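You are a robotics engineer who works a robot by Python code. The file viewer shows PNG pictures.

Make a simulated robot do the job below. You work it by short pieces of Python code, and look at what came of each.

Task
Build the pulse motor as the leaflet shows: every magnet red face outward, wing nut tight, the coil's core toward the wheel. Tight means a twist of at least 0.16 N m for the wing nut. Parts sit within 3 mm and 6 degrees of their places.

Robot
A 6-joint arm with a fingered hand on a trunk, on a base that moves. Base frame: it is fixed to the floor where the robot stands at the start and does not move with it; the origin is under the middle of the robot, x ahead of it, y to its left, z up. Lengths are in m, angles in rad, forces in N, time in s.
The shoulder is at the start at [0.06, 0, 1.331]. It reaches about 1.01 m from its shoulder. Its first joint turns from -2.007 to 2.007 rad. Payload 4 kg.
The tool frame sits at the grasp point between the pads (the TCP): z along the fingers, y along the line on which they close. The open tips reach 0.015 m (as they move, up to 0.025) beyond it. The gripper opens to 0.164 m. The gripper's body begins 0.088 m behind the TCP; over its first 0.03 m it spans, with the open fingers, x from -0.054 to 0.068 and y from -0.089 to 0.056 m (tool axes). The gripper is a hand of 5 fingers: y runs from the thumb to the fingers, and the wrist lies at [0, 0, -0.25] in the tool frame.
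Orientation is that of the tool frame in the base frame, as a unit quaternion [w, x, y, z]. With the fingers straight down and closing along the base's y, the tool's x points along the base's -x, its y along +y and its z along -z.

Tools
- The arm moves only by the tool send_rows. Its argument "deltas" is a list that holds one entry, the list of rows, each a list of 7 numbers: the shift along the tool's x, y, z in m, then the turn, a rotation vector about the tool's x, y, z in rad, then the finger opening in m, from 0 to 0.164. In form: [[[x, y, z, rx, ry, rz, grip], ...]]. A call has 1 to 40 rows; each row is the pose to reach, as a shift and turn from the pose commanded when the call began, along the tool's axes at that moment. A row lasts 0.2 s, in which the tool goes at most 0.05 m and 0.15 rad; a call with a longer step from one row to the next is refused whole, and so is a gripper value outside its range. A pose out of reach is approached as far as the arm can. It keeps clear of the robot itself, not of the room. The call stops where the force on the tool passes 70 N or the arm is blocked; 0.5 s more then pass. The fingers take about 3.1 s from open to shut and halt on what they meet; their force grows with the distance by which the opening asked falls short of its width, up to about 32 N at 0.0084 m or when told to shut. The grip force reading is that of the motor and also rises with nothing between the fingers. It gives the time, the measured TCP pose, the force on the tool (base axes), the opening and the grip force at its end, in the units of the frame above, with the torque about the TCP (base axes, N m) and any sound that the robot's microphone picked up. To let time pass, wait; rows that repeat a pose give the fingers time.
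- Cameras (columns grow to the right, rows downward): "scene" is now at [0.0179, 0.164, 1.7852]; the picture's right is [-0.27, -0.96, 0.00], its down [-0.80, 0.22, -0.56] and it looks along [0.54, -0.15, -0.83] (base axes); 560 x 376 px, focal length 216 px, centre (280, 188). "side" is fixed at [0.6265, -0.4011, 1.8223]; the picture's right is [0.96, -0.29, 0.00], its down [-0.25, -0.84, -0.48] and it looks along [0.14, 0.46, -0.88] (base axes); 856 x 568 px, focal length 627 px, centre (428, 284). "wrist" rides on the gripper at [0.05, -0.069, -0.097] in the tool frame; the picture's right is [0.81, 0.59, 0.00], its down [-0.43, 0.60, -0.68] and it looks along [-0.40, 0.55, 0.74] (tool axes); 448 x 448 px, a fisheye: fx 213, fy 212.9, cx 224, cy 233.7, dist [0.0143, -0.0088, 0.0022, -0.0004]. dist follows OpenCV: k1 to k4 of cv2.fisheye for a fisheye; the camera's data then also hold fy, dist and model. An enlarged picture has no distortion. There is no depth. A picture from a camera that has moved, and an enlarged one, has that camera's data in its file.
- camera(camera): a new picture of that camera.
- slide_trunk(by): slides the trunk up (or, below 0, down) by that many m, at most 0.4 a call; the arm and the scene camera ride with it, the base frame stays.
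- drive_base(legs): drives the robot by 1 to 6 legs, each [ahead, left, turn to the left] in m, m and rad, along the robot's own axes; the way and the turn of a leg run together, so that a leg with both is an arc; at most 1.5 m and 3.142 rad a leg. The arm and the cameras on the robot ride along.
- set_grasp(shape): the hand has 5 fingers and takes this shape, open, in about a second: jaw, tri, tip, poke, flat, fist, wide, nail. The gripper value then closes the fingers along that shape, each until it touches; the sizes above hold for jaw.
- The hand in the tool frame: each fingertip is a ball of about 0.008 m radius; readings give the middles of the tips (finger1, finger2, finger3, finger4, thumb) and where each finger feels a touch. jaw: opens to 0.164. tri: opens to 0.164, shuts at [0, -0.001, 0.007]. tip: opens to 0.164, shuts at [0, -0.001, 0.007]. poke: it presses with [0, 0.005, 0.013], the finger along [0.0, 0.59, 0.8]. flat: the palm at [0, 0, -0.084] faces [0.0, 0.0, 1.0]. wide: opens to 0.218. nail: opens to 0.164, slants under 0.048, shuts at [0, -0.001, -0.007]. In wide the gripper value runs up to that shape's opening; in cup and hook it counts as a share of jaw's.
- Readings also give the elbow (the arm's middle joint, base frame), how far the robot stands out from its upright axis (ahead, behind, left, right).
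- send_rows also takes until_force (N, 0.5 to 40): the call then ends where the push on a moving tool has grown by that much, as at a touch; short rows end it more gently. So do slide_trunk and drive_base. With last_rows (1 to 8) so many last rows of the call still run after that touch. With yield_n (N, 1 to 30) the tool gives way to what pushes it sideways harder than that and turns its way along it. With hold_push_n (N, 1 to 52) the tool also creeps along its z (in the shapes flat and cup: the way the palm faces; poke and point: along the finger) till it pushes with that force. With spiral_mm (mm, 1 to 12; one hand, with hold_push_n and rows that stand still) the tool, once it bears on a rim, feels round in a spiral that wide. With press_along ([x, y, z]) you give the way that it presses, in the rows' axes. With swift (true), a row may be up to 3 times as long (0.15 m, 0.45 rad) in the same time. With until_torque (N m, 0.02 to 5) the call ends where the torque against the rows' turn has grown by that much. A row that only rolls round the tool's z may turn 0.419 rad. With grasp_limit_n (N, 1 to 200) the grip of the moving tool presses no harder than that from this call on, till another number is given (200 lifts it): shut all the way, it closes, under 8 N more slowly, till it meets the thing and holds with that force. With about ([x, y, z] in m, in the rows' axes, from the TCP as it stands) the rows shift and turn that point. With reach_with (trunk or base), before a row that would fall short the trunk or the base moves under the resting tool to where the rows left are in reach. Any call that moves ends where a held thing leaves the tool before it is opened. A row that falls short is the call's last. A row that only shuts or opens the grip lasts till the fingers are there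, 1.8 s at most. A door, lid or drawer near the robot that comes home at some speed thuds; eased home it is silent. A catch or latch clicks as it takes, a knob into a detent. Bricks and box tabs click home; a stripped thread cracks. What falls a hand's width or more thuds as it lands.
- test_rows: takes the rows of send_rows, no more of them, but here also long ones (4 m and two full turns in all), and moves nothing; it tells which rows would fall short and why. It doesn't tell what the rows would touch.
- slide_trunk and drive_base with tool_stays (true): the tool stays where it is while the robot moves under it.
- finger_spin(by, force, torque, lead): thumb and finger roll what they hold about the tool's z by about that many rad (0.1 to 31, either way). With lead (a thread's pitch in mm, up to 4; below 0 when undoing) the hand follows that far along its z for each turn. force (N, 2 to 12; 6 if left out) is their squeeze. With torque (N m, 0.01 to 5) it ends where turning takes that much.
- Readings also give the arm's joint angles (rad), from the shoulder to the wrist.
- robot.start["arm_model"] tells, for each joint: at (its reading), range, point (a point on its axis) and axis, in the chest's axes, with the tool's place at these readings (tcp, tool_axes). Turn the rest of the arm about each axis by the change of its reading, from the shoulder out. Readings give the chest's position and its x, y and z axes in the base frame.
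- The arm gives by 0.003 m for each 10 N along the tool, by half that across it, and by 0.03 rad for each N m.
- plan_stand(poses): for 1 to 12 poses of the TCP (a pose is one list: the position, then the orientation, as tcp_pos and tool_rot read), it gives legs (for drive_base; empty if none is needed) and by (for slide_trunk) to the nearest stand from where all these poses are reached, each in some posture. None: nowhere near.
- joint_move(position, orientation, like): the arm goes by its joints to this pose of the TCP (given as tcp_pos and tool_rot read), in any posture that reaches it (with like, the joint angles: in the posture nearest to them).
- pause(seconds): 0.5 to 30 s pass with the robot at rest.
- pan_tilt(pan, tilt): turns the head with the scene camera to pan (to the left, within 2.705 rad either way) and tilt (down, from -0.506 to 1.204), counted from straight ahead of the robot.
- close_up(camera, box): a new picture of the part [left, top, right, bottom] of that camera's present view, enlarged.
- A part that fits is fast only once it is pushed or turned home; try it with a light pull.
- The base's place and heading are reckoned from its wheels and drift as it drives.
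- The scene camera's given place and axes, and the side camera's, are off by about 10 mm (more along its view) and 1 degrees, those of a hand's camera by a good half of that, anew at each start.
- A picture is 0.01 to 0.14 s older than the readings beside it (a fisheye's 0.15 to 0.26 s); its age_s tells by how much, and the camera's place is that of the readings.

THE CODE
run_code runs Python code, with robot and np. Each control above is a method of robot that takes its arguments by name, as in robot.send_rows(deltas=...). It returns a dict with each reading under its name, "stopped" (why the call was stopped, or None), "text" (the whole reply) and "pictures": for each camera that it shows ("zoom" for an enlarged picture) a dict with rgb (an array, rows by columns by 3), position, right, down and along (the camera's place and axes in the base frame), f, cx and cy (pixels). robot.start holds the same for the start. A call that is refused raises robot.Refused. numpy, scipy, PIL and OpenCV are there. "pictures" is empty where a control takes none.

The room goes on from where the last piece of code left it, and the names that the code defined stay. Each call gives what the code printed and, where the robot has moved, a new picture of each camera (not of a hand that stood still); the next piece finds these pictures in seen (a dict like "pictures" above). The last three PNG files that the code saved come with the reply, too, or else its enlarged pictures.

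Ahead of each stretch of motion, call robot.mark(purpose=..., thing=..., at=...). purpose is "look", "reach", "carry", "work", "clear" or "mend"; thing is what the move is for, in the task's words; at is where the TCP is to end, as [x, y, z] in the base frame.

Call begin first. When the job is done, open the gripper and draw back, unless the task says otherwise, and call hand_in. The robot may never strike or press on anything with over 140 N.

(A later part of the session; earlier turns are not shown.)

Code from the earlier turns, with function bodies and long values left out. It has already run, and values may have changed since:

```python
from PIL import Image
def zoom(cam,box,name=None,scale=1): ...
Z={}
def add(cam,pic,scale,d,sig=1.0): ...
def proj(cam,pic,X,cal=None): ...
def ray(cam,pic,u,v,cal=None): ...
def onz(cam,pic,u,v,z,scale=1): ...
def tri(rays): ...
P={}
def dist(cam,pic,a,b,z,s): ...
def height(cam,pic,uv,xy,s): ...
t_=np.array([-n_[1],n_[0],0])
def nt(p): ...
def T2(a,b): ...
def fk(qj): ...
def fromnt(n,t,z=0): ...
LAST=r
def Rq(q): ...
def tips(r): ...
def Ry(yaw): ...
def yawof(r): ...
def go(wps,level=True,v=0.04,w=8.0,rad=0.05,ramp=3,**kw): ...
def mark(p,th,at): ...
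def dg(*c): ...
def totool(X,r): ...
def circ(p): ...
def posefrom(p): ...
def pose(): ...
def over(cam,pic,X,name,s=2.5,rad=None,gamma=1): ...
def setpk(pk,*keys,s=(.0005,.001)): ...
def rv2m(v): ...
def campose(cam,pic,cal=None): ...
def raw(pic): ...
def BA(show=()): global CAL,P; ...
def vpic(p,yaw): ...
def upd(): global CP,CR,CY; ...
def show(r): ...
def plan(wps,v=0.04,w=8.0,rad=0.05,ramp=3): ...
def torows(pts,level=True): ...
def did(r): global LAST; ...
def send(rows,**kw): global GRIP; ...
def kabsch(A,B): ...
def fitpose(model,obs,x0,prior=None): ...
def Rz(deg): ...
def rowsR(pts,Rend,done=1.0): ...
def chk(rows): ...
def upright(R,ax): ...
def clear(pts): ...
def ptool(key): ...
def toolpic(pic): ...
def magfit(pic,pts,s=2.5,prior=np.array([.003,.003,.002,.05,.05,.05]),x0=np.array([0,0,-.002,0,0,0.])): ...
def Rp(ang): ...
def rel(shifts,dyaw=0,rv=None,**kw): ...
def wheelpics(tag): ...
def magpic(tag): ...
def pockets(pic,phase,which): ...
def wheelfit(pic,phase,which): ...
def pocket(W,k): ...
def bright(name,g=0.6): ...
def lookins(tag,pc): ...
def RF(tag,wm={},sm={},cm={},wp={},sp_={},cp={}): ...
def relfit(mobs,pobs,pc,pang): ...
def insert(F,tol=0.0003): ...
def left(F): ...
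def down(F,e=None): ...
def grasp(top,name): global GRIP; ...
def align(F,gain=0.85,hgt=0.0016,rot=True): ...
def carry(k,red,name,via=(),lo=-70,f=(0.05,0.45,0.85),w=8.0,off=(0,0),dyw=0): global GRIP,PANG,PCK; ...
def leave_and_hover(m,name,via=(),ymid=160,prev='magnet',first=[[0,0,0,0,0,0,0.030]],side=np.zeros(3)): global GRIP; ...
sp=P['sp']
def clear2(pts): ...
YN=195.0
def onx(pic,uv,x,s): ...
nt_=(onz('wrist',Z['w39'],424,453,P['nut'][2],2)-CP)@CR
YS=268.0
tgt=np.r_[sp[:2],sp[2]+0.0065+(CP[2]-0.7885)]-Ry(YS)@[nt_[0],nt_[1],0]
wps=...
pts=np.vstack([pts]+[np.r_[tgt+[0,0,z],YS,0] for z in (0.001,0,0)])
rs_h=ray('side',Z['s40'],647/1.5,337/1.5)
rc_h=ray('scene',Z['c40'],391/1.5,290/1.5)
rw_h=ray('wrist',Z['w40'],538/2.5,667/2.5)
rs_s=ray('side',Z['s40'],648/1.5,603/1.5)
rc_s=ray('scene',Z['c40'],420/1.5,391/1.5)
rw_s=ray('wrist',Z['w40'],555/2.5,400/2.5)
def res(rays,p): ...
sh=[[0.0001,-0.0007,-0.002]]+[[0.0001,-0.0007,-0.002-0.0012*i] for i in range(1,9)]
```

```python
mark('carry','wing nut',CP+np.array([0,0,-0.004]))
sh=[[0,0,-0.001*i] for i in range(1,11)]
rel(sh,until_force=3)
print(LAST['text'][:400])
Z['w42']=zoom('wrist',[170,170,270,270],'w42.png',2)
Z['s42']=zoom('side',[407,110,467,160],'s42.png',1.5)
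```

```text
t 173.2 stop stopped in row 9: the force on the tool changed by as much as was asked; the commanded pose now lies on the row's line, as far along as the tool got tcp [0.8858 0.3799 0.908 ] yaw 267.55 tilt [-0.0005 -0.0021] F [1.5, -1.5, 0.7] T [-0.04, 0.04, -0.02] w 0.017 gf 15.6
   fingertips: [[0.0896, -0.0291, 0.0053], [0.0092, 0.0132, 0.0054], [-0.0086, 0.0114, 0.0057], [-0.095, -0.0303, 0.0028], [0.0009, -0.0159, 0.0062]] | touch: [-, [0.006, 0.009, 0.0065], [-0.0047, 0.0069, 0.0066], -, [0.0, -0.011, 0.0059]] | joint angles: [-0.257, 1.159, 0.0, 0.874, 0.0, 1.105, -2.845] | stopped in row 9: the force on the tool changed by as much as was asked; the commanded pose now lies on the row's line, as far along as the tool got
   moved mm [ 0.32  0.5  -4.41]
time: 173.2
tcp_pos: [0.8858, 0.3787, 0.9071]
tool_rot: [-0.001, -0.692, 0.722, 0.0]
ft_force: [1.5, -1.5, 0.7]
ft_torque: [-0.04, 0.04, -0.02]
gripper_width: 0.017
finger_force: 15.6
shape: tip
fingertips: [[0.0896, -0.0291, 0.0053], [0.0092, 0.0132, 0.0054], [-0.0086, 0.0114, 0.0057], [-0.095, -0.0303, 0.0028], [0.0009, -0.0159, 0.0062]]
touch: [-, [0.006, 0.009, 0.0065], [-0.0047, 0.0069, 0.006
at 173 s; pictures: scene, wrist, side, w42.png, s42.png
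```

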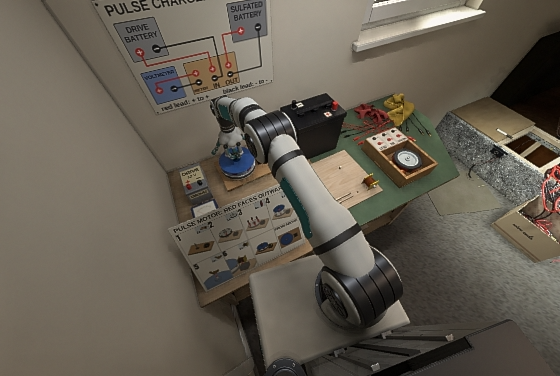

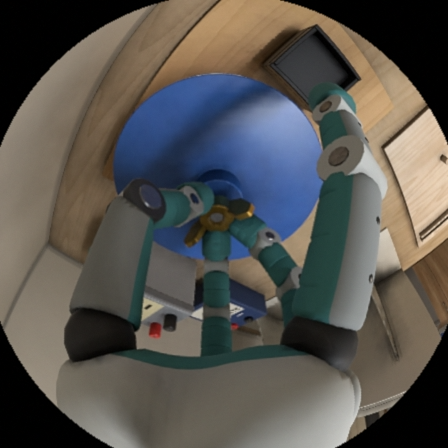

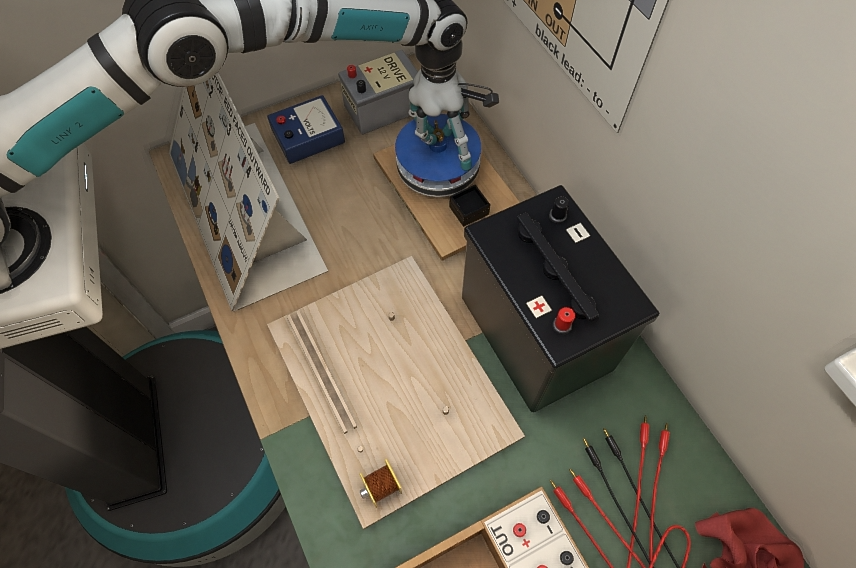

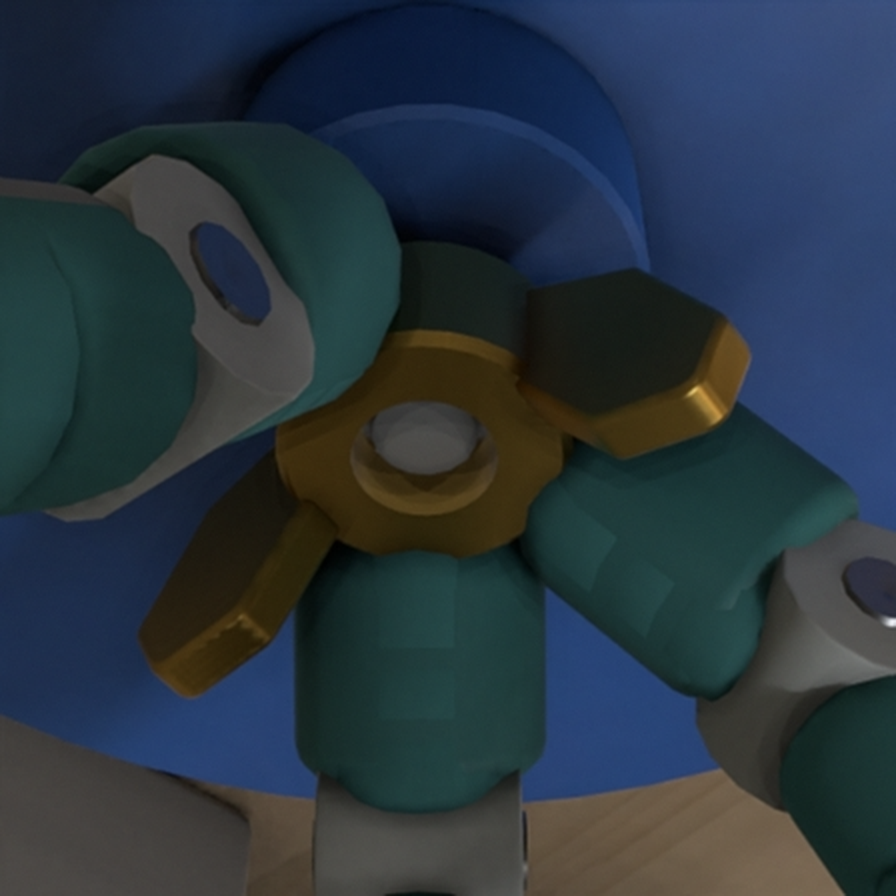

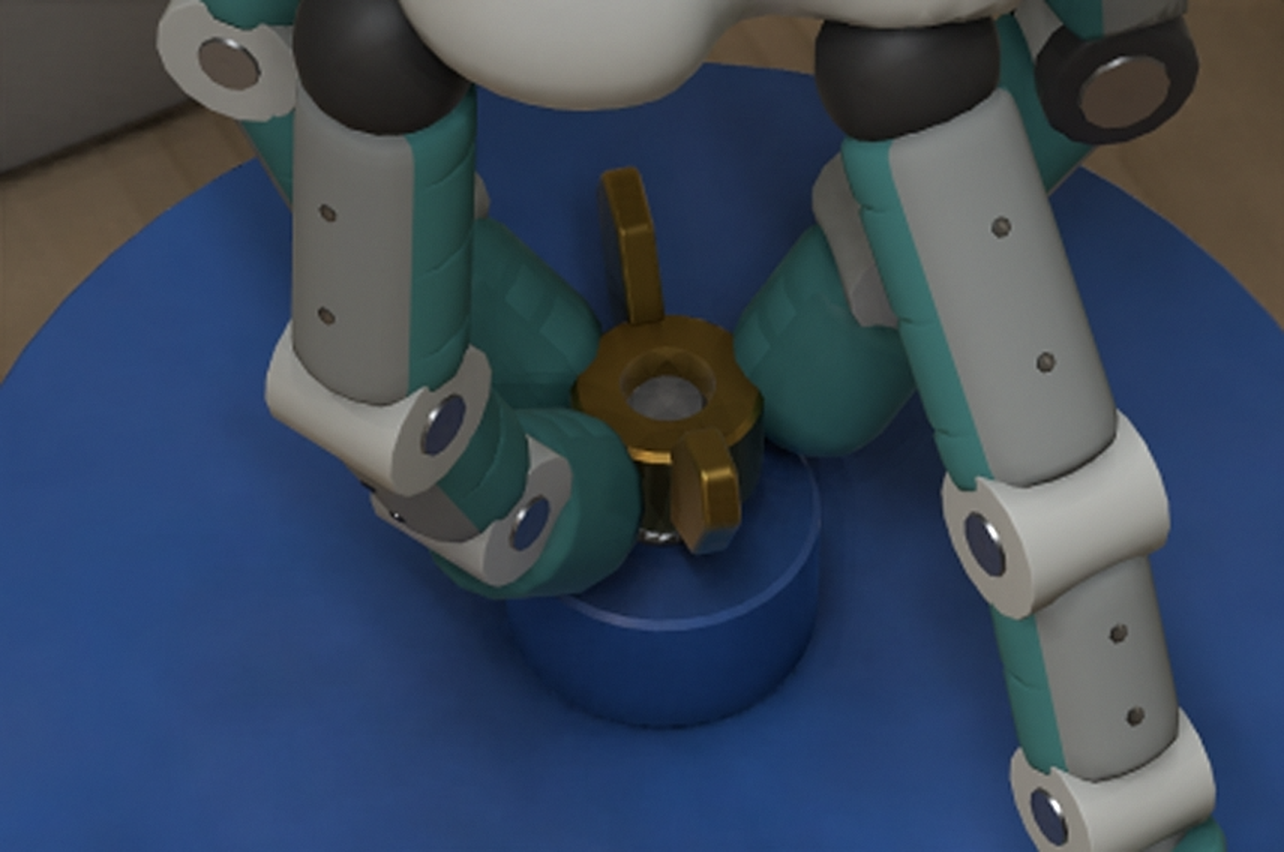

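```python
def rollang(total,vmax=0.41,ramp=(0.35,0.7)):
    n=1
    while True:
        s=np.array([min([1]+[ramp[i]] if i<len(ramp) else [1]) for i in range(n)],float)
        s=np.minimum(s,s[::-1])
        if s.sum()*vmax>=abs(total): break
        n+=1
    return np.cumsum(s)/s.sum()*total
a=rollang(5.65);print(len(a),np.round(np.diff(np.r_[0,a]),3))
rows=[[0,0,0,0,0,float(x),0] for x in a]
print(robot.test_rows(deltas=[rows])['text'][:600])
mark('work','wing nut',CP+np.array([0,0,-0.0015]))
z0=CP[2]
try:
    send(rows+[rows[-1]],hold_push_n=3,until_torque=0.12,about=[0.0013,-0.0005,0])
except robot.Refused as e:
    print('refused',e)
print(LAST['text'])
Z['w43']=zoom('wrist',[170,170,270,270],'w43.png',2)
Z['s43']=zoom('side',[407,110,467,160],'s43.png',1.5)
```

```text
16 [0.14  0.28  0.401 0.401 0.401 0.401 0.401 0.401 0.401 0.401 0.401 0.401 0.401 0.401 0.28  0.14 ]
every row is in reach
fingertips at the last pose, as now bent (base frame): [[0.96, 0.321, 0.902], [0.88, 0.363, 0.901], [0.872, 0.379, 0.901], [0.858, 0.474, 0.904], [0.899, 0.387, 0.901]]
t 178.4 stop None tcp [0.8851 0.3788 0.9063] yaw -56.07 tilt [-0.0035 -0.005 ] F [1.1, 0.4, 3.4] T [0.0, -0.03, 0.05] w 0.0178 gf 16.5
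   fingertips: [[0.0896, -0.0291, 0.0053], [0.01, 0.0123, 0.0057], [-0.0086, 0.0119, 0.0058], [-0.095, -0.0303, 0.0028], [0.0009, -0.0159, 0.0062]] | touch: [-, [0.0058, 0.0082, 0.0054], [-0.005, 0.008, 0.0059], -, [0.0001, -0.0113, 0.0055]] | joint angles: [-0.257, 1.164, 0.0, 0.871, -0.003, 1.11, 2.805]
time: 178.4
tcp_pos: [0.8855, 0.3779, 0.9058]
tool_rot: [0.004, 0.883, -0.469, -0.001]
ft_force: [1.1, 0.4, 3.4]
ft_torque: [0.0, -0.03, 0.05]
gripper_width: 0.0178
finger_force: 16.5
shape: tip
fingertips: [[0.0896, -0.0291, 0.0053], [0.01, 0.0123, 0.0057], [-0.0086, 0.0119, 0.0058], [-0.095, -0.0303, 0.0028], [0.0009, -0.0159, 0.0062]]
touch: [-, [0.0058, 0.0082, 0.0054], [-0.005, 0.008, 0.0059], -, [0.0001, -0.0113, 0.0055]]
joint angles: [-0.257, 1.164, 0.0, 0.871, -0.003, 1.11, 2.805]
elbow: [0.5195, 0.2806, 1.3043]
joints allow a turn about the tool's z of: [0.175, -5.76]
trunk travel left (down, up): [-0.729, 0.261]
robot x, y, heading: [0.1294, 0.1948, -0.003]
stands out: [0.874, 0.337, 0.309, 0.309]
chest position: [0.1307, 0.1976, 1.2016]
chest axes: [[1.0, -0.0025, -0.0022], [0.0025, 1.0, -0.0014], [0.0022, 0.0014, 1.0]]
head pan, tilt: [-0.271, 0.981]
at 178 s; pictures: scene, wrist, side, w43.png, s43.png
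```

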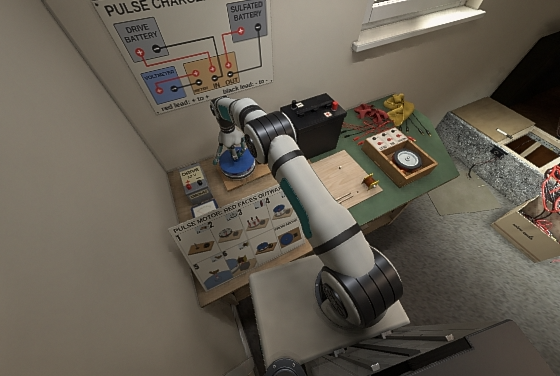

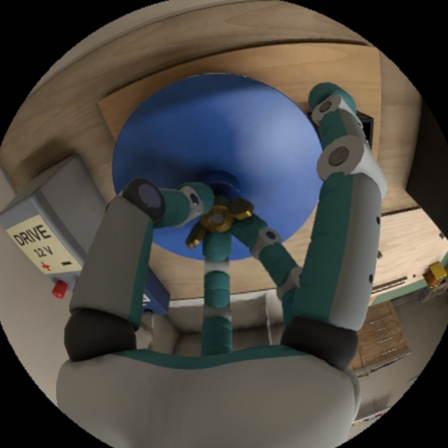

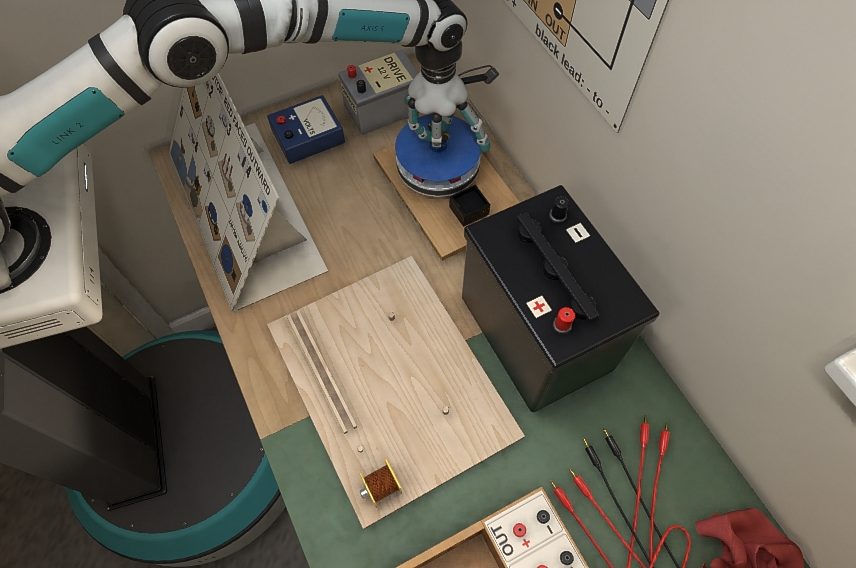

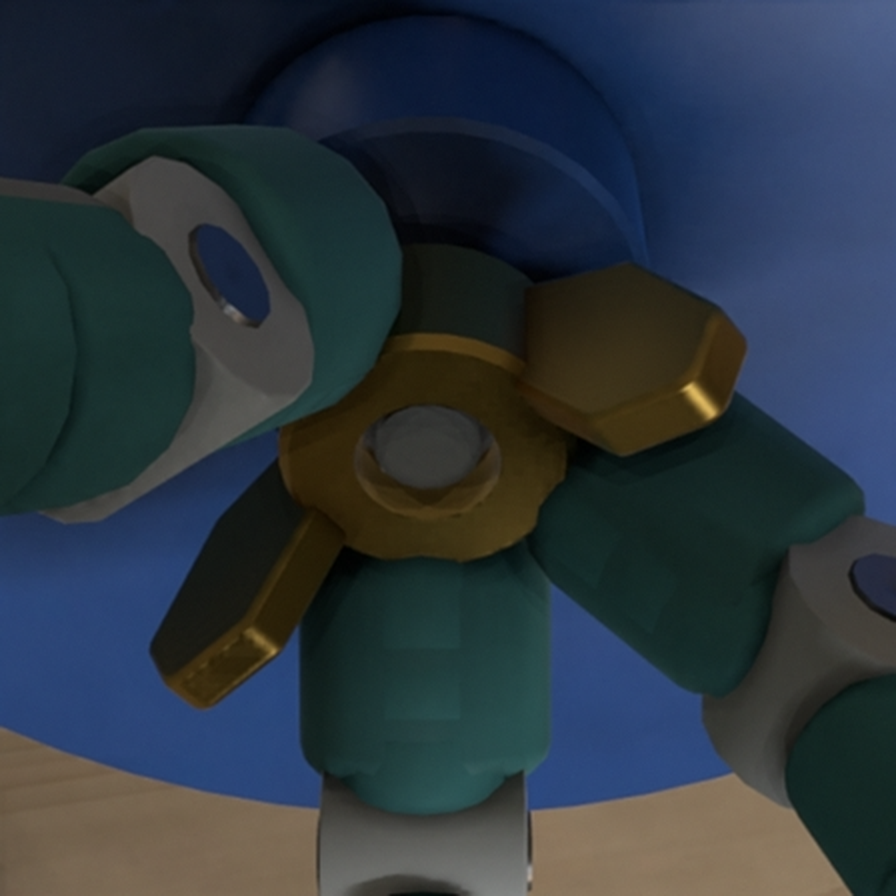

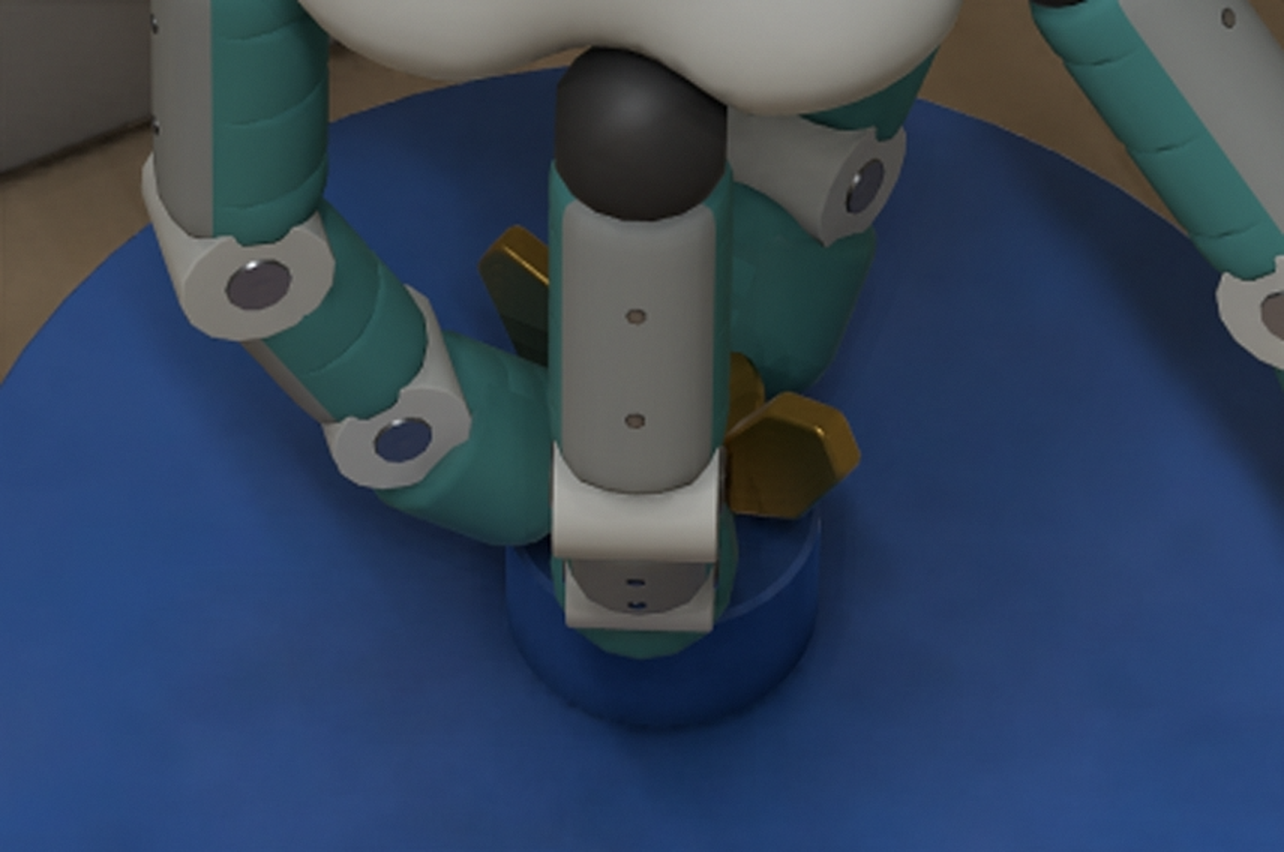

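```python
def zax(cam,pic,u,v,s,xy=(0.8855,0.3783)):
    c,d=ray(cam,pic,u/s,v/s);t=((np.array(xy)-c[:2])@d[:2])/(d[:2]@d[:2]);return c+d*t
print('hole top before stroke',zax('side',Z['s42'],667,383,1.5),' hover',zax('side',Z['s40'],647,337,1.5),' shoulder',zax('side',Z['s40'],648,603,1.5))
```

```text
hole top before stroke [0.8857 0.3782 0.9061]  hover [0.8851 0.3784 0.9223]  shoulder [0.8856 0.3783 0.8856]
at 178 s; pictures: none, as the robot has not moved
```

```python
def wing(pic,a,b,s=2,z=-0.004):
    tp=toolpic(pic);q=[]
    for u,v in (a,b):
        c,d=ray('wrist',tp,u/s,v/s);q.append(c+d*(z-c[2])/d[2])
    d=q[1]-q[0];return np.round(np.degrees(np.arctan2(d[1],d[0])),1),np.round((q[0]+q[1])/2*1000,1),round(np.linalg.norm(d)*1000,1)
print(wing(Z['w42'],(255,628),(706,402),z=-0.006))
print(wing(Z['w43'],(262,641),(704,398),z=-0.006))
print('nut bottom now ~',0.9061-0.013-0.0012,' gap to hub',0.9061-0.013-0.0012-0.8856)
```

```text
(np.float64(2.6), array([ 4.5,  0.4, -6. ]), np.float64(37.5))
(np.float64(0.0), array([ 4.3,  0.9, -6. ]), np.float64(38.0))
nut bottom now ~ 0.8919  gap to hub 0.006299999999999972
at 178 s; pictures: none, as the robot has not moved
```

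```python
AB=[0.0013,-0.0005,0]
def j7():
    import re
    return float(re.search(r'joint angles: \[(.*?)\]',LAST['text']).group(1).split(',')[-1])
def back(deg,dz=0,g=0.062):
    a=rollang(-np.radians(deg))
    rows=[[0,0,0,0,0,0,g]]
    for i,x in enumerate(a):
        rows.append([0,0,float(dz*(i+1)/len(a)),0,0,float(x),g])
    rows[-1][6]=g-0.008
    rows+= [rows[-1][:6]+[0]]*2
    send(rows,about=AB)
def fwd(rad,pitch=0.0014,vmax=0.41,tq=0.1):
    a=rollang(rad,vmax)
    rows=[[0,0,float(pitch*x/2/np.pi),0,0,float(x),0] for x in a]
    send(rows+[rows[-1]],about=AB,until_torque=tq)
mark('work','wing nut',CP)
try:
    back(200,dz=-0.0008)
except robot.Refused as e:
    print('refused',e)
Z['w44']=zoom('wrist',[170,170,270,270],'w44.png',2)
```

```text
t 184.5 stop None tcp [0.8864 0.3778 0.9048] yaw 144.12 tilt [-0.0011 -0.0037] F [1.2, 0.1, -0.1] T [-0.01, 0.01, 0.0] w 0.0162 gf 11.6
   mean force: [0.2, 0.46, 0.51] | fingertips: [[0.1076, -0.0346, -0.0057], [0.0103, 0.0141, 0.0068], [-0.01, 0.0131, 0.0058], [-0.1075, -0.0349, -0.0065], [0.0005, -0.0163, 0.0066]] | touch: [-, [0.0068, 0.0086, 0.0074], [-0.0058, 0.0093, 0.0067], -, [0.0007, -0.0111, 0.0065]] | joint angles: [-0.255, 1.168, 0.0, 0.864, -0.003, 1.108, -0.693]
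at 184 s; pictures: scene, wrist, side, w44.png
```

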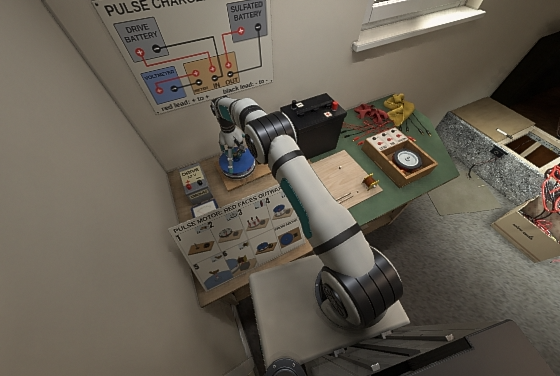

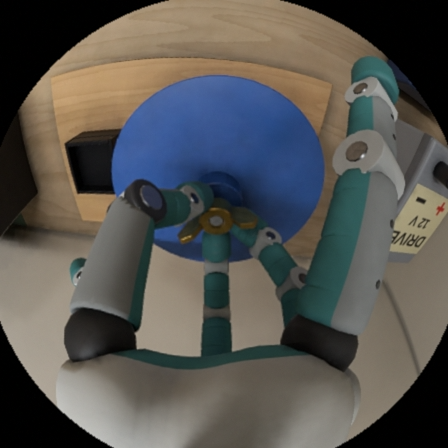

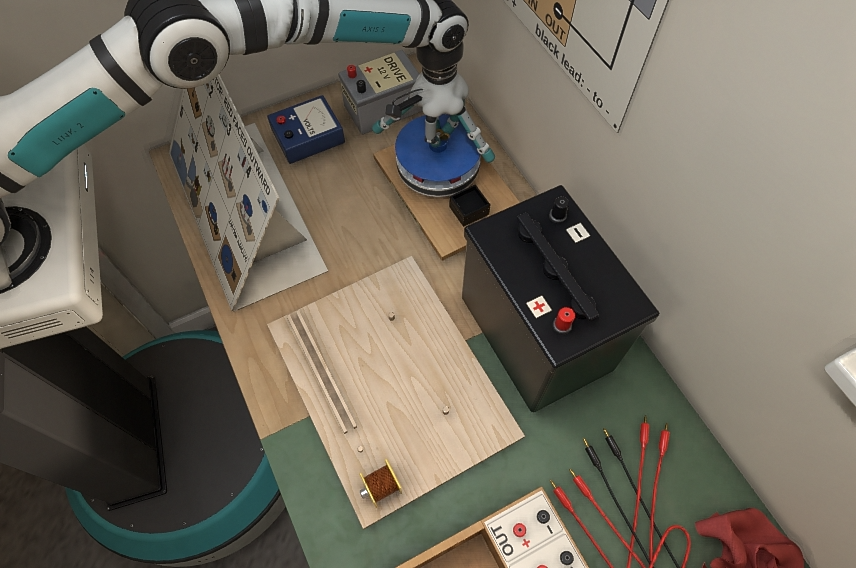

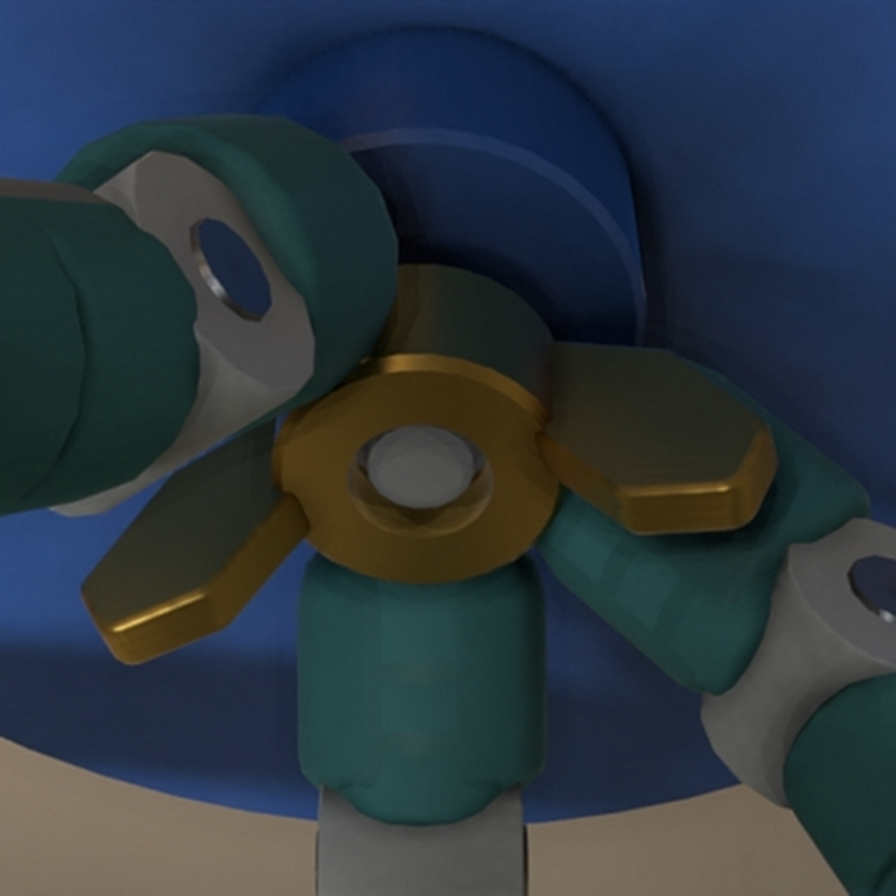

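```python
mark('work','wing nut',CP+np.array([0,0,-0.0008]))
fwd(2.95-j7())
Z['w45']=zoom('wrist',[170,170,270,270],'w45.png',2)
Z['s45']=zoom('side',[407,110,467,160],'s45.png',1.5)
```

```text
t 187.4 stop None tcp [0.8863 0.3789 0.9036] yaw -64.56 tilt [ 0.0013 -0.003 ] F [2.7, -1.2, -0.2] T [-0.02, -0.01, 0.07] w 0.0156 gf 16.3
   fingertips: [[0.089, -0.0284, 0.0055], [0.0096, 0.0129, 0.0064], [-0.0088, 0.0131, 0.0056], [-0.0895, -0.028, 0.0051], [0.0005, -0.0163, 0.0066]] | touch: [-, [0.0086, 0.0082, 0.0073], [-0.0062, 0.01, 0.0056], -, [-0.0018, -0.0112, 0.007]] | joint angles: [-0.257, 1.164, 0.0, 0.874, -0.003, 1.1, 2.955]
at 187 s; pictures: scene, wrist, side, w45.png, s45.png
```

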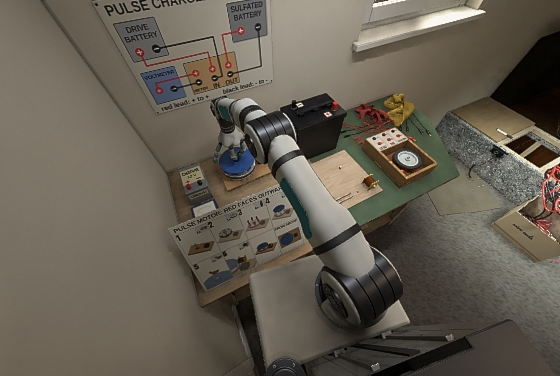

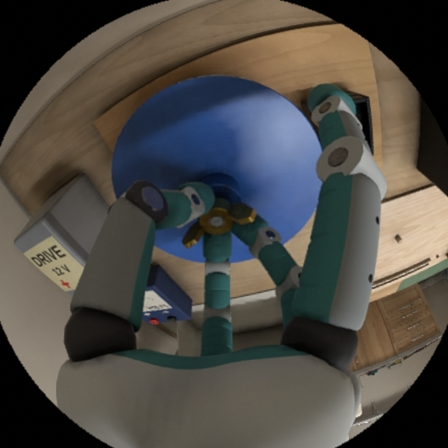

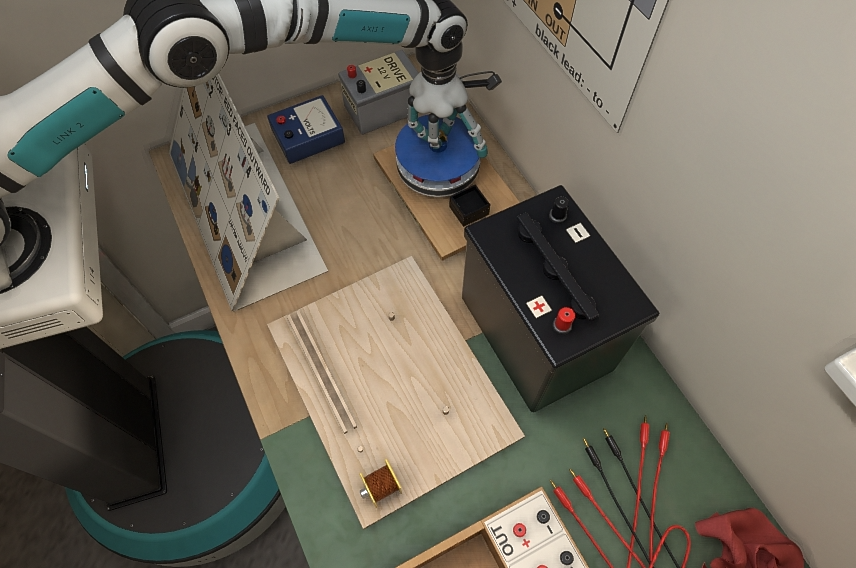

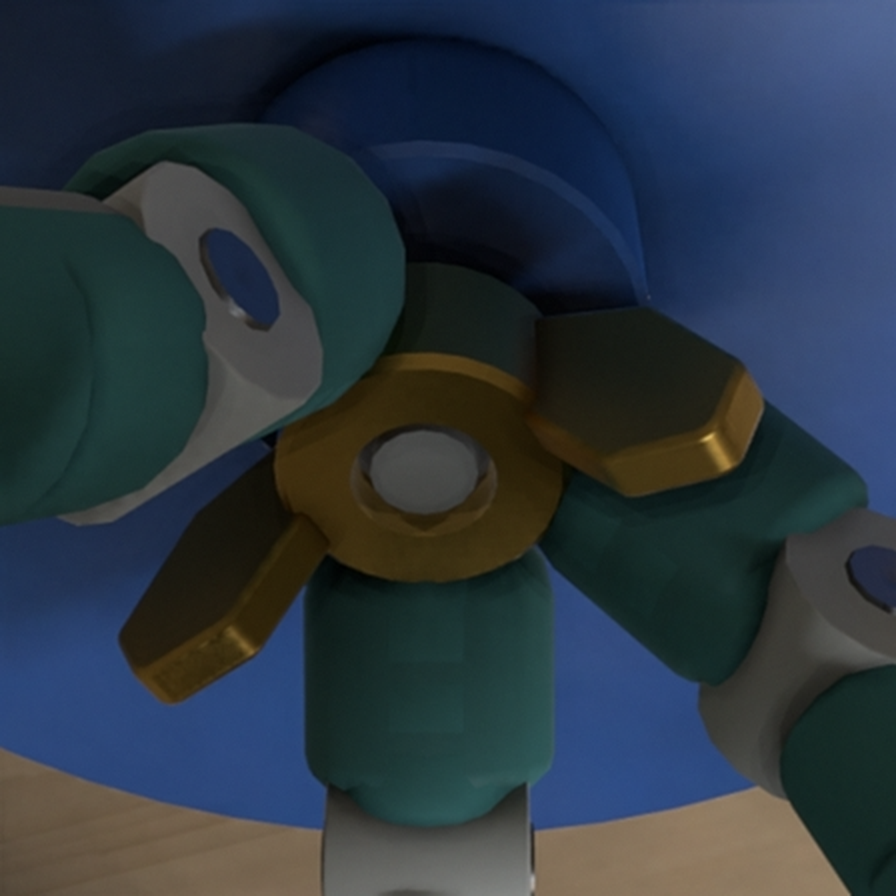

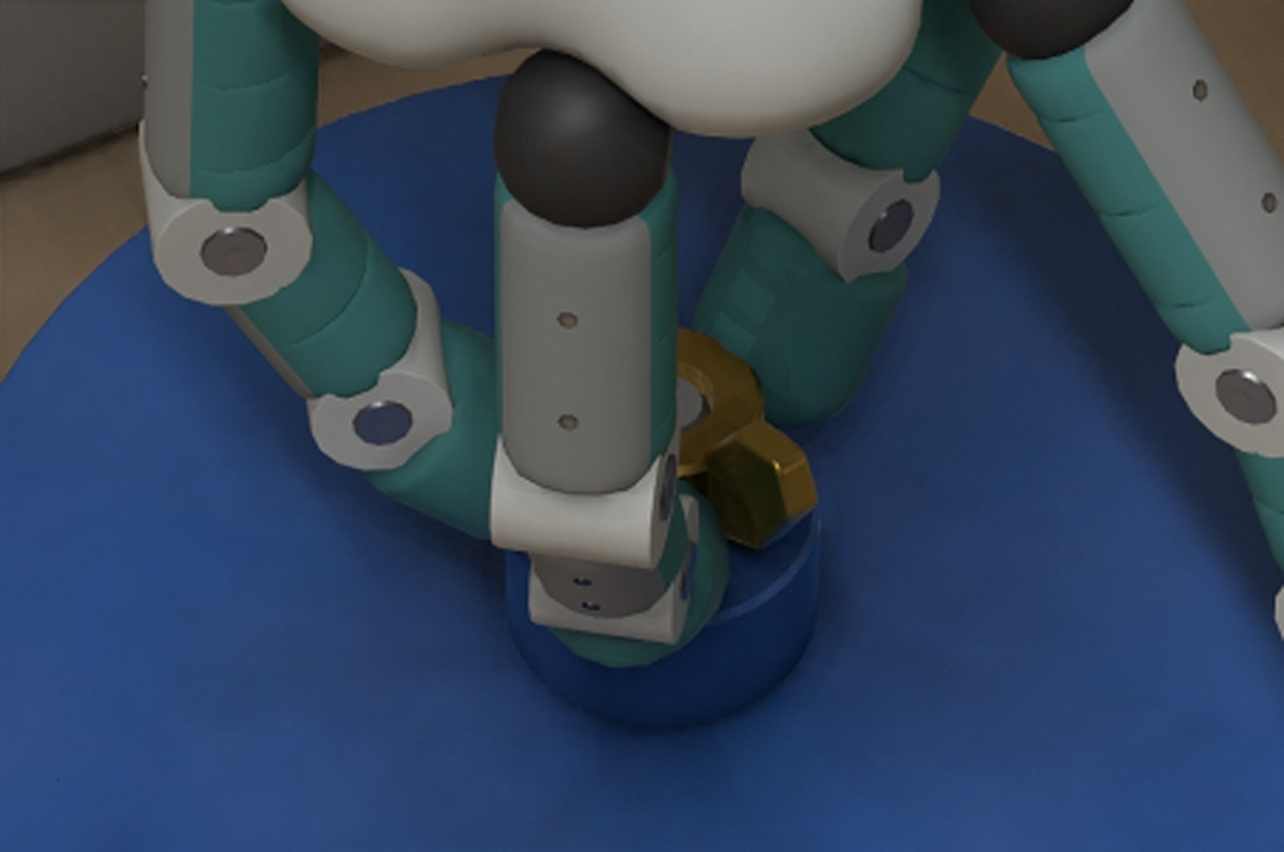

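```python
print(wing(Z['w44'],(203,598),(629,493),z=-0.006), wing(Z['w45'],(232,631),(714,441),z=-0.006))
from scipy.optimize import least_squares
def meas(pic,hole,top_near,bot_near,hub_near,hub_bot,lr,s=2):
    tp=toolpic(pic)
    R=lambda uv:ray('wrist',tp,uv[0]/s,uv[1]/s)
    c,d=R(hole)
    # axis assumed at the horizontal distance of (0.0011,-0.0005)
    t=np.linalg.norm(np.array([0.0011,-0.0005])-c[:2])/np.linalg.norm(d[:2]);h=c+t*d
    D=np.linalg.norm(h[:2]-c[:2])
    a,b=R(lr[0])[1],R(lr[1])[1];rn=t*np.linalg.norm(a-b)/2
    def z(uv,r):
        c,d=R(uv);return (c+d*(D-r)/np.linalg.norm(d[:2]))[2]
    print('hole',np.round(h*1000,1),'r nut',round(rn*1000,2),'top',round(z(top_near,rn)*1000,1),'bot',round(z(bot_near,rn)*1000,1),'hub top',round(z(hub_near,0.0147)*1000,1),'hub bot',round(z(hub_bot,0.0147)*1000,1))
meas(Z['w42'],(424,457),(430,331),(432,241),(440,104),(442,4),((277,445),(566,455)))
meas(Z['w43'],(428,461),(430,334),(432,244),(440,117),(442,15),((279,450),(569,458)))
meas(Z['w44'],(421,479),(425,354),(428,264),(435,128),(437,27),((272,465),(561,475)))
meas(Z['w45'],(424,479),(427,353),(430,263),(437,141),(440,37),((274,465),(565,475)))
```

```text
(np.float64(18.1), array([-0.2, -0. , -6. ]), np.float64(31.7)) (np.float64(8.5), array([ 3.1,  1.6, -6. ]), np.float64(38.2))
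hole [ 1.1 -0.5  2.6] r nut 10.57 top 3.5 bot 15.0 hub top 28.2 hub bot 45.5
hole [ 1.4 -0.3  2.1] r nut 10.58 top 3.2 bot 14.6 hub top 26.1 hub bot 43.4
hole [ 1.  -0.6  0. ] r nut 10.42 top 1.0 bot 12.2 hub top 24.4 hub bot 41.2
hole [ 1.2 -0.4  0.1] r nut 10.5 top 1.0 bot 12.2 hub top 22.4 hub bot 39.4
at 187 s; pictures: none, as the robot has not moved
```

```python
def meas(pic,hole,top_near,bot_near,hub_near,hub_bot,lr=None,s=2):
    tp=toolpic(pic)
    R=lambda uv:ray('wrist',tp,uv[0]/s,uv[1]/s)
    c,d=R(hole)
    t=np.linalg.norm(np.array([0.0011,-0.0005])-c[:2])/np.linalg.norm(d[:2]);h=c+t*d
    D=np.linalg.norm(h[:2]-c[:2]);rn=0.0105
    def z(uv,r):
        c,d=R(uv);return (c+d*(D-r)/np.linalg.norm(d[:2]))[2]*1000
    print('hole',np.round(h*1000,1),'top',round(z(top_near,rn),1),'bot',round(z(bot_near,rn),1),'hub top',round(z(hub_near,0.0183),1),'hub bot',round(z(hub_bot,0.0183),1),'GAP',round(z(hub_near,0.0183)-z(bot_near,rn),2))
meas(Z['w42'],(424,457),(430,331),(432,241),(440,104),(442,4))
meas(Z['w43'],(428,461),(430,334),(432,244),(440,117),(442,15))
meas(Z['w44'],(421,479),(425,354),(428,264),(435,128),(437,27))
meas(Z['w45'],(424,479),(427,353),(430,263),(437,141),(440,37))
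```

```text
hole [ 1.1 -0.5  2.6] top 3.6 bot 15.1 hub top 21.5 hub bot 38.0 GAP 6.39
hole [ 1.4 -0.3  2.1] top 3.3 bot 14.7 hub top 19.6 hub bot 36.0 GAP 4.86
hole [ 1.  -0.6  0. ] top 0.9 bot 12.0 hub top 17.9 hub bot 33.9 GAP 5.91
hole [ 1.2 -0.4  0.1] top 1.0 bot 12.2 hub top 16.1 hub bot 32.2 GAP 3.92
at 187 s; pictures: none, as the robot has not moved
```

```python
def back(deg,dz=0,g=0.062):
    a=rollang(-np.radians(deg))
    rows=[[0,0,0,0,0,0,g]]
    for i,x in enumerate(a):
        rows.append([0,0,float(dz*(i+1)/len(a)),0,0,float(x),g])
    rows[-1][6]=g-0.008
    rows+= [rows[-1][:6]+[0]]*3
    send(rows,about=AB)
mark('work','wing nut',CP+np.array([0,0,0.003]))
back(338,dz=-0.0035)
Z['w46']=zoom('wrist',[170,170,270,270],'w46.png',2)
print(LAST['text'][:200])
```

```text
t 196.0 stop None tcp [0.8861 0.3787 0.9081] yaw 273.57 tilt [-0.0044 -0.0051] F [-1.5, 1.9, -0.1] T [-0.02, -0.02, -0.02] w 0.0175 gf 15.3
   mean force: [-1.37, 0.55, -0.02] | fingertips: [[0.098, -0.0327, 0.001], [0.0081, 0.014, 0.0068], [-0.01, 0.0126, 0.007], [-0.0898, -0.0287, 0.0049], [0.0, -0.0156, 0.0062]] | touch: [-, [0.0079, 0.0083, 0.007], [-0.0047, 0.0076, 0.0058], -, [0.0006, -0.011, 0.0062]] | joint angles: [-0.257, 1.166, 0.0, 0.862, -0.003, 1.117, -2.948]
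time: 196.0
tcp_pos: [0.8853, 0.3806, 0.9087]
tool_rot: [0.004, 0.729, -0.685, 0.0]
ft_force: [-1.5, 1.9, -0.1]
mean force: [-1.37, 0.55, -0.02]
ft_torque: [-0.02, -0.02, -0.02]
gripper_width: 0.0175
at 196 s; pictures: scene, wrist, side, w46.png
```

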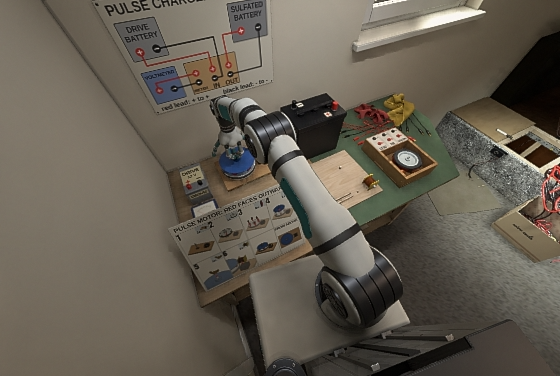

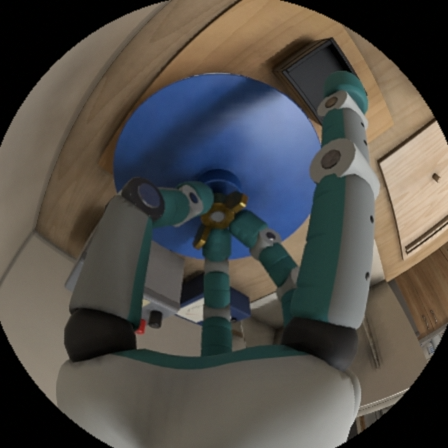

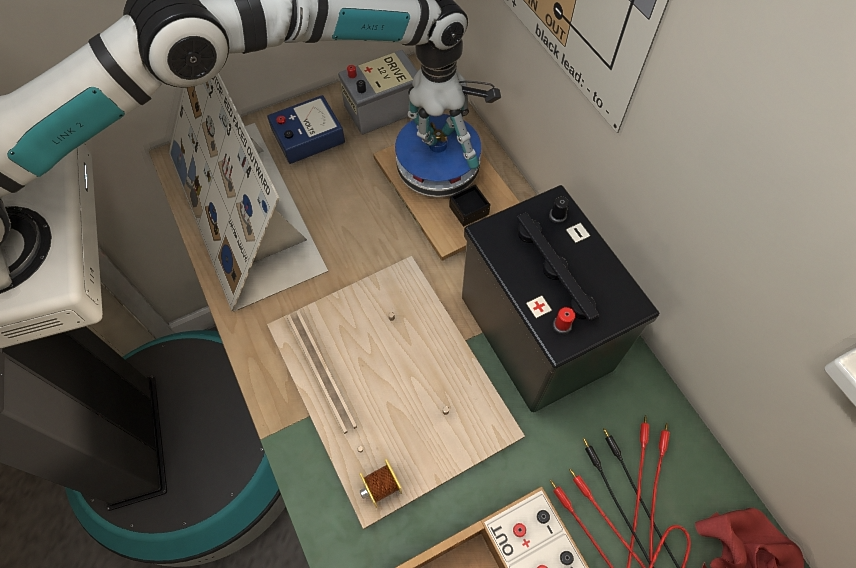

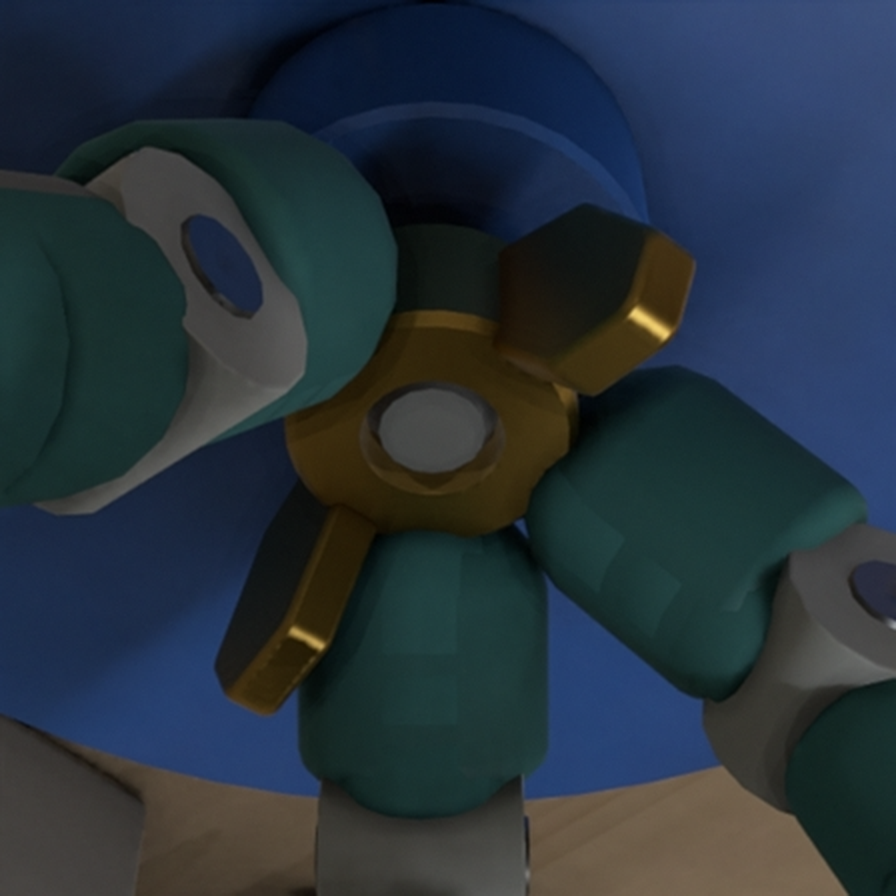

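```python
meas(Z['w46'],(433,437),(435,310),(437,224),(442,102),(442,3)); print(wing(Z['w46'],(308,637),(650,322),z=-0.004))
mark('work','wing nut',CP+np.array([0,0,-0.0014]))
fwd(2.95-j7(),pitch=0.0015,tq=0.13)
Z['w47']=zoom('wrist',[170,170,270,270],'w47.png',2)
```

```text
hole [ 1.6 -0.1  4.9] top 6.2 bot 17.5 hub top 21.8 hub bot 38.1 GAP 4.33
(np.float64(-14.1), array([ 5. , -0.5, -4. ]), np.float64(37.2))
t 200.0 stop None tcp [0.8845 0.3801 0.9061] yaw -64.52 tilt [-0.0055  0.0007] F [-2.5, 2.8, 0.5] T [0.04, 0.04, 0.03] w 0.0175 gf 16.2
   fingertips: [[0.0956, -0.0312, 0.0033], [0.0081, 0.014, 0.0068], [-0.0096, 0.0109, 0.0056], [-0.0892, -0.0292, 0.0052], [0.0, -0.0156, 0.0062]] | touch: [-, [0.0085, 0.009, 0.007], [-0.0054, 0.0081, 0.0058], -, [0.0023, -0.0109, 0.0056]] | joint angles: [-0.257, 1.166, 0.0, 0.867, 0.003, 1.112, 2.95]
at 200 s; pictures: scene, wrist, side, w47.png
```

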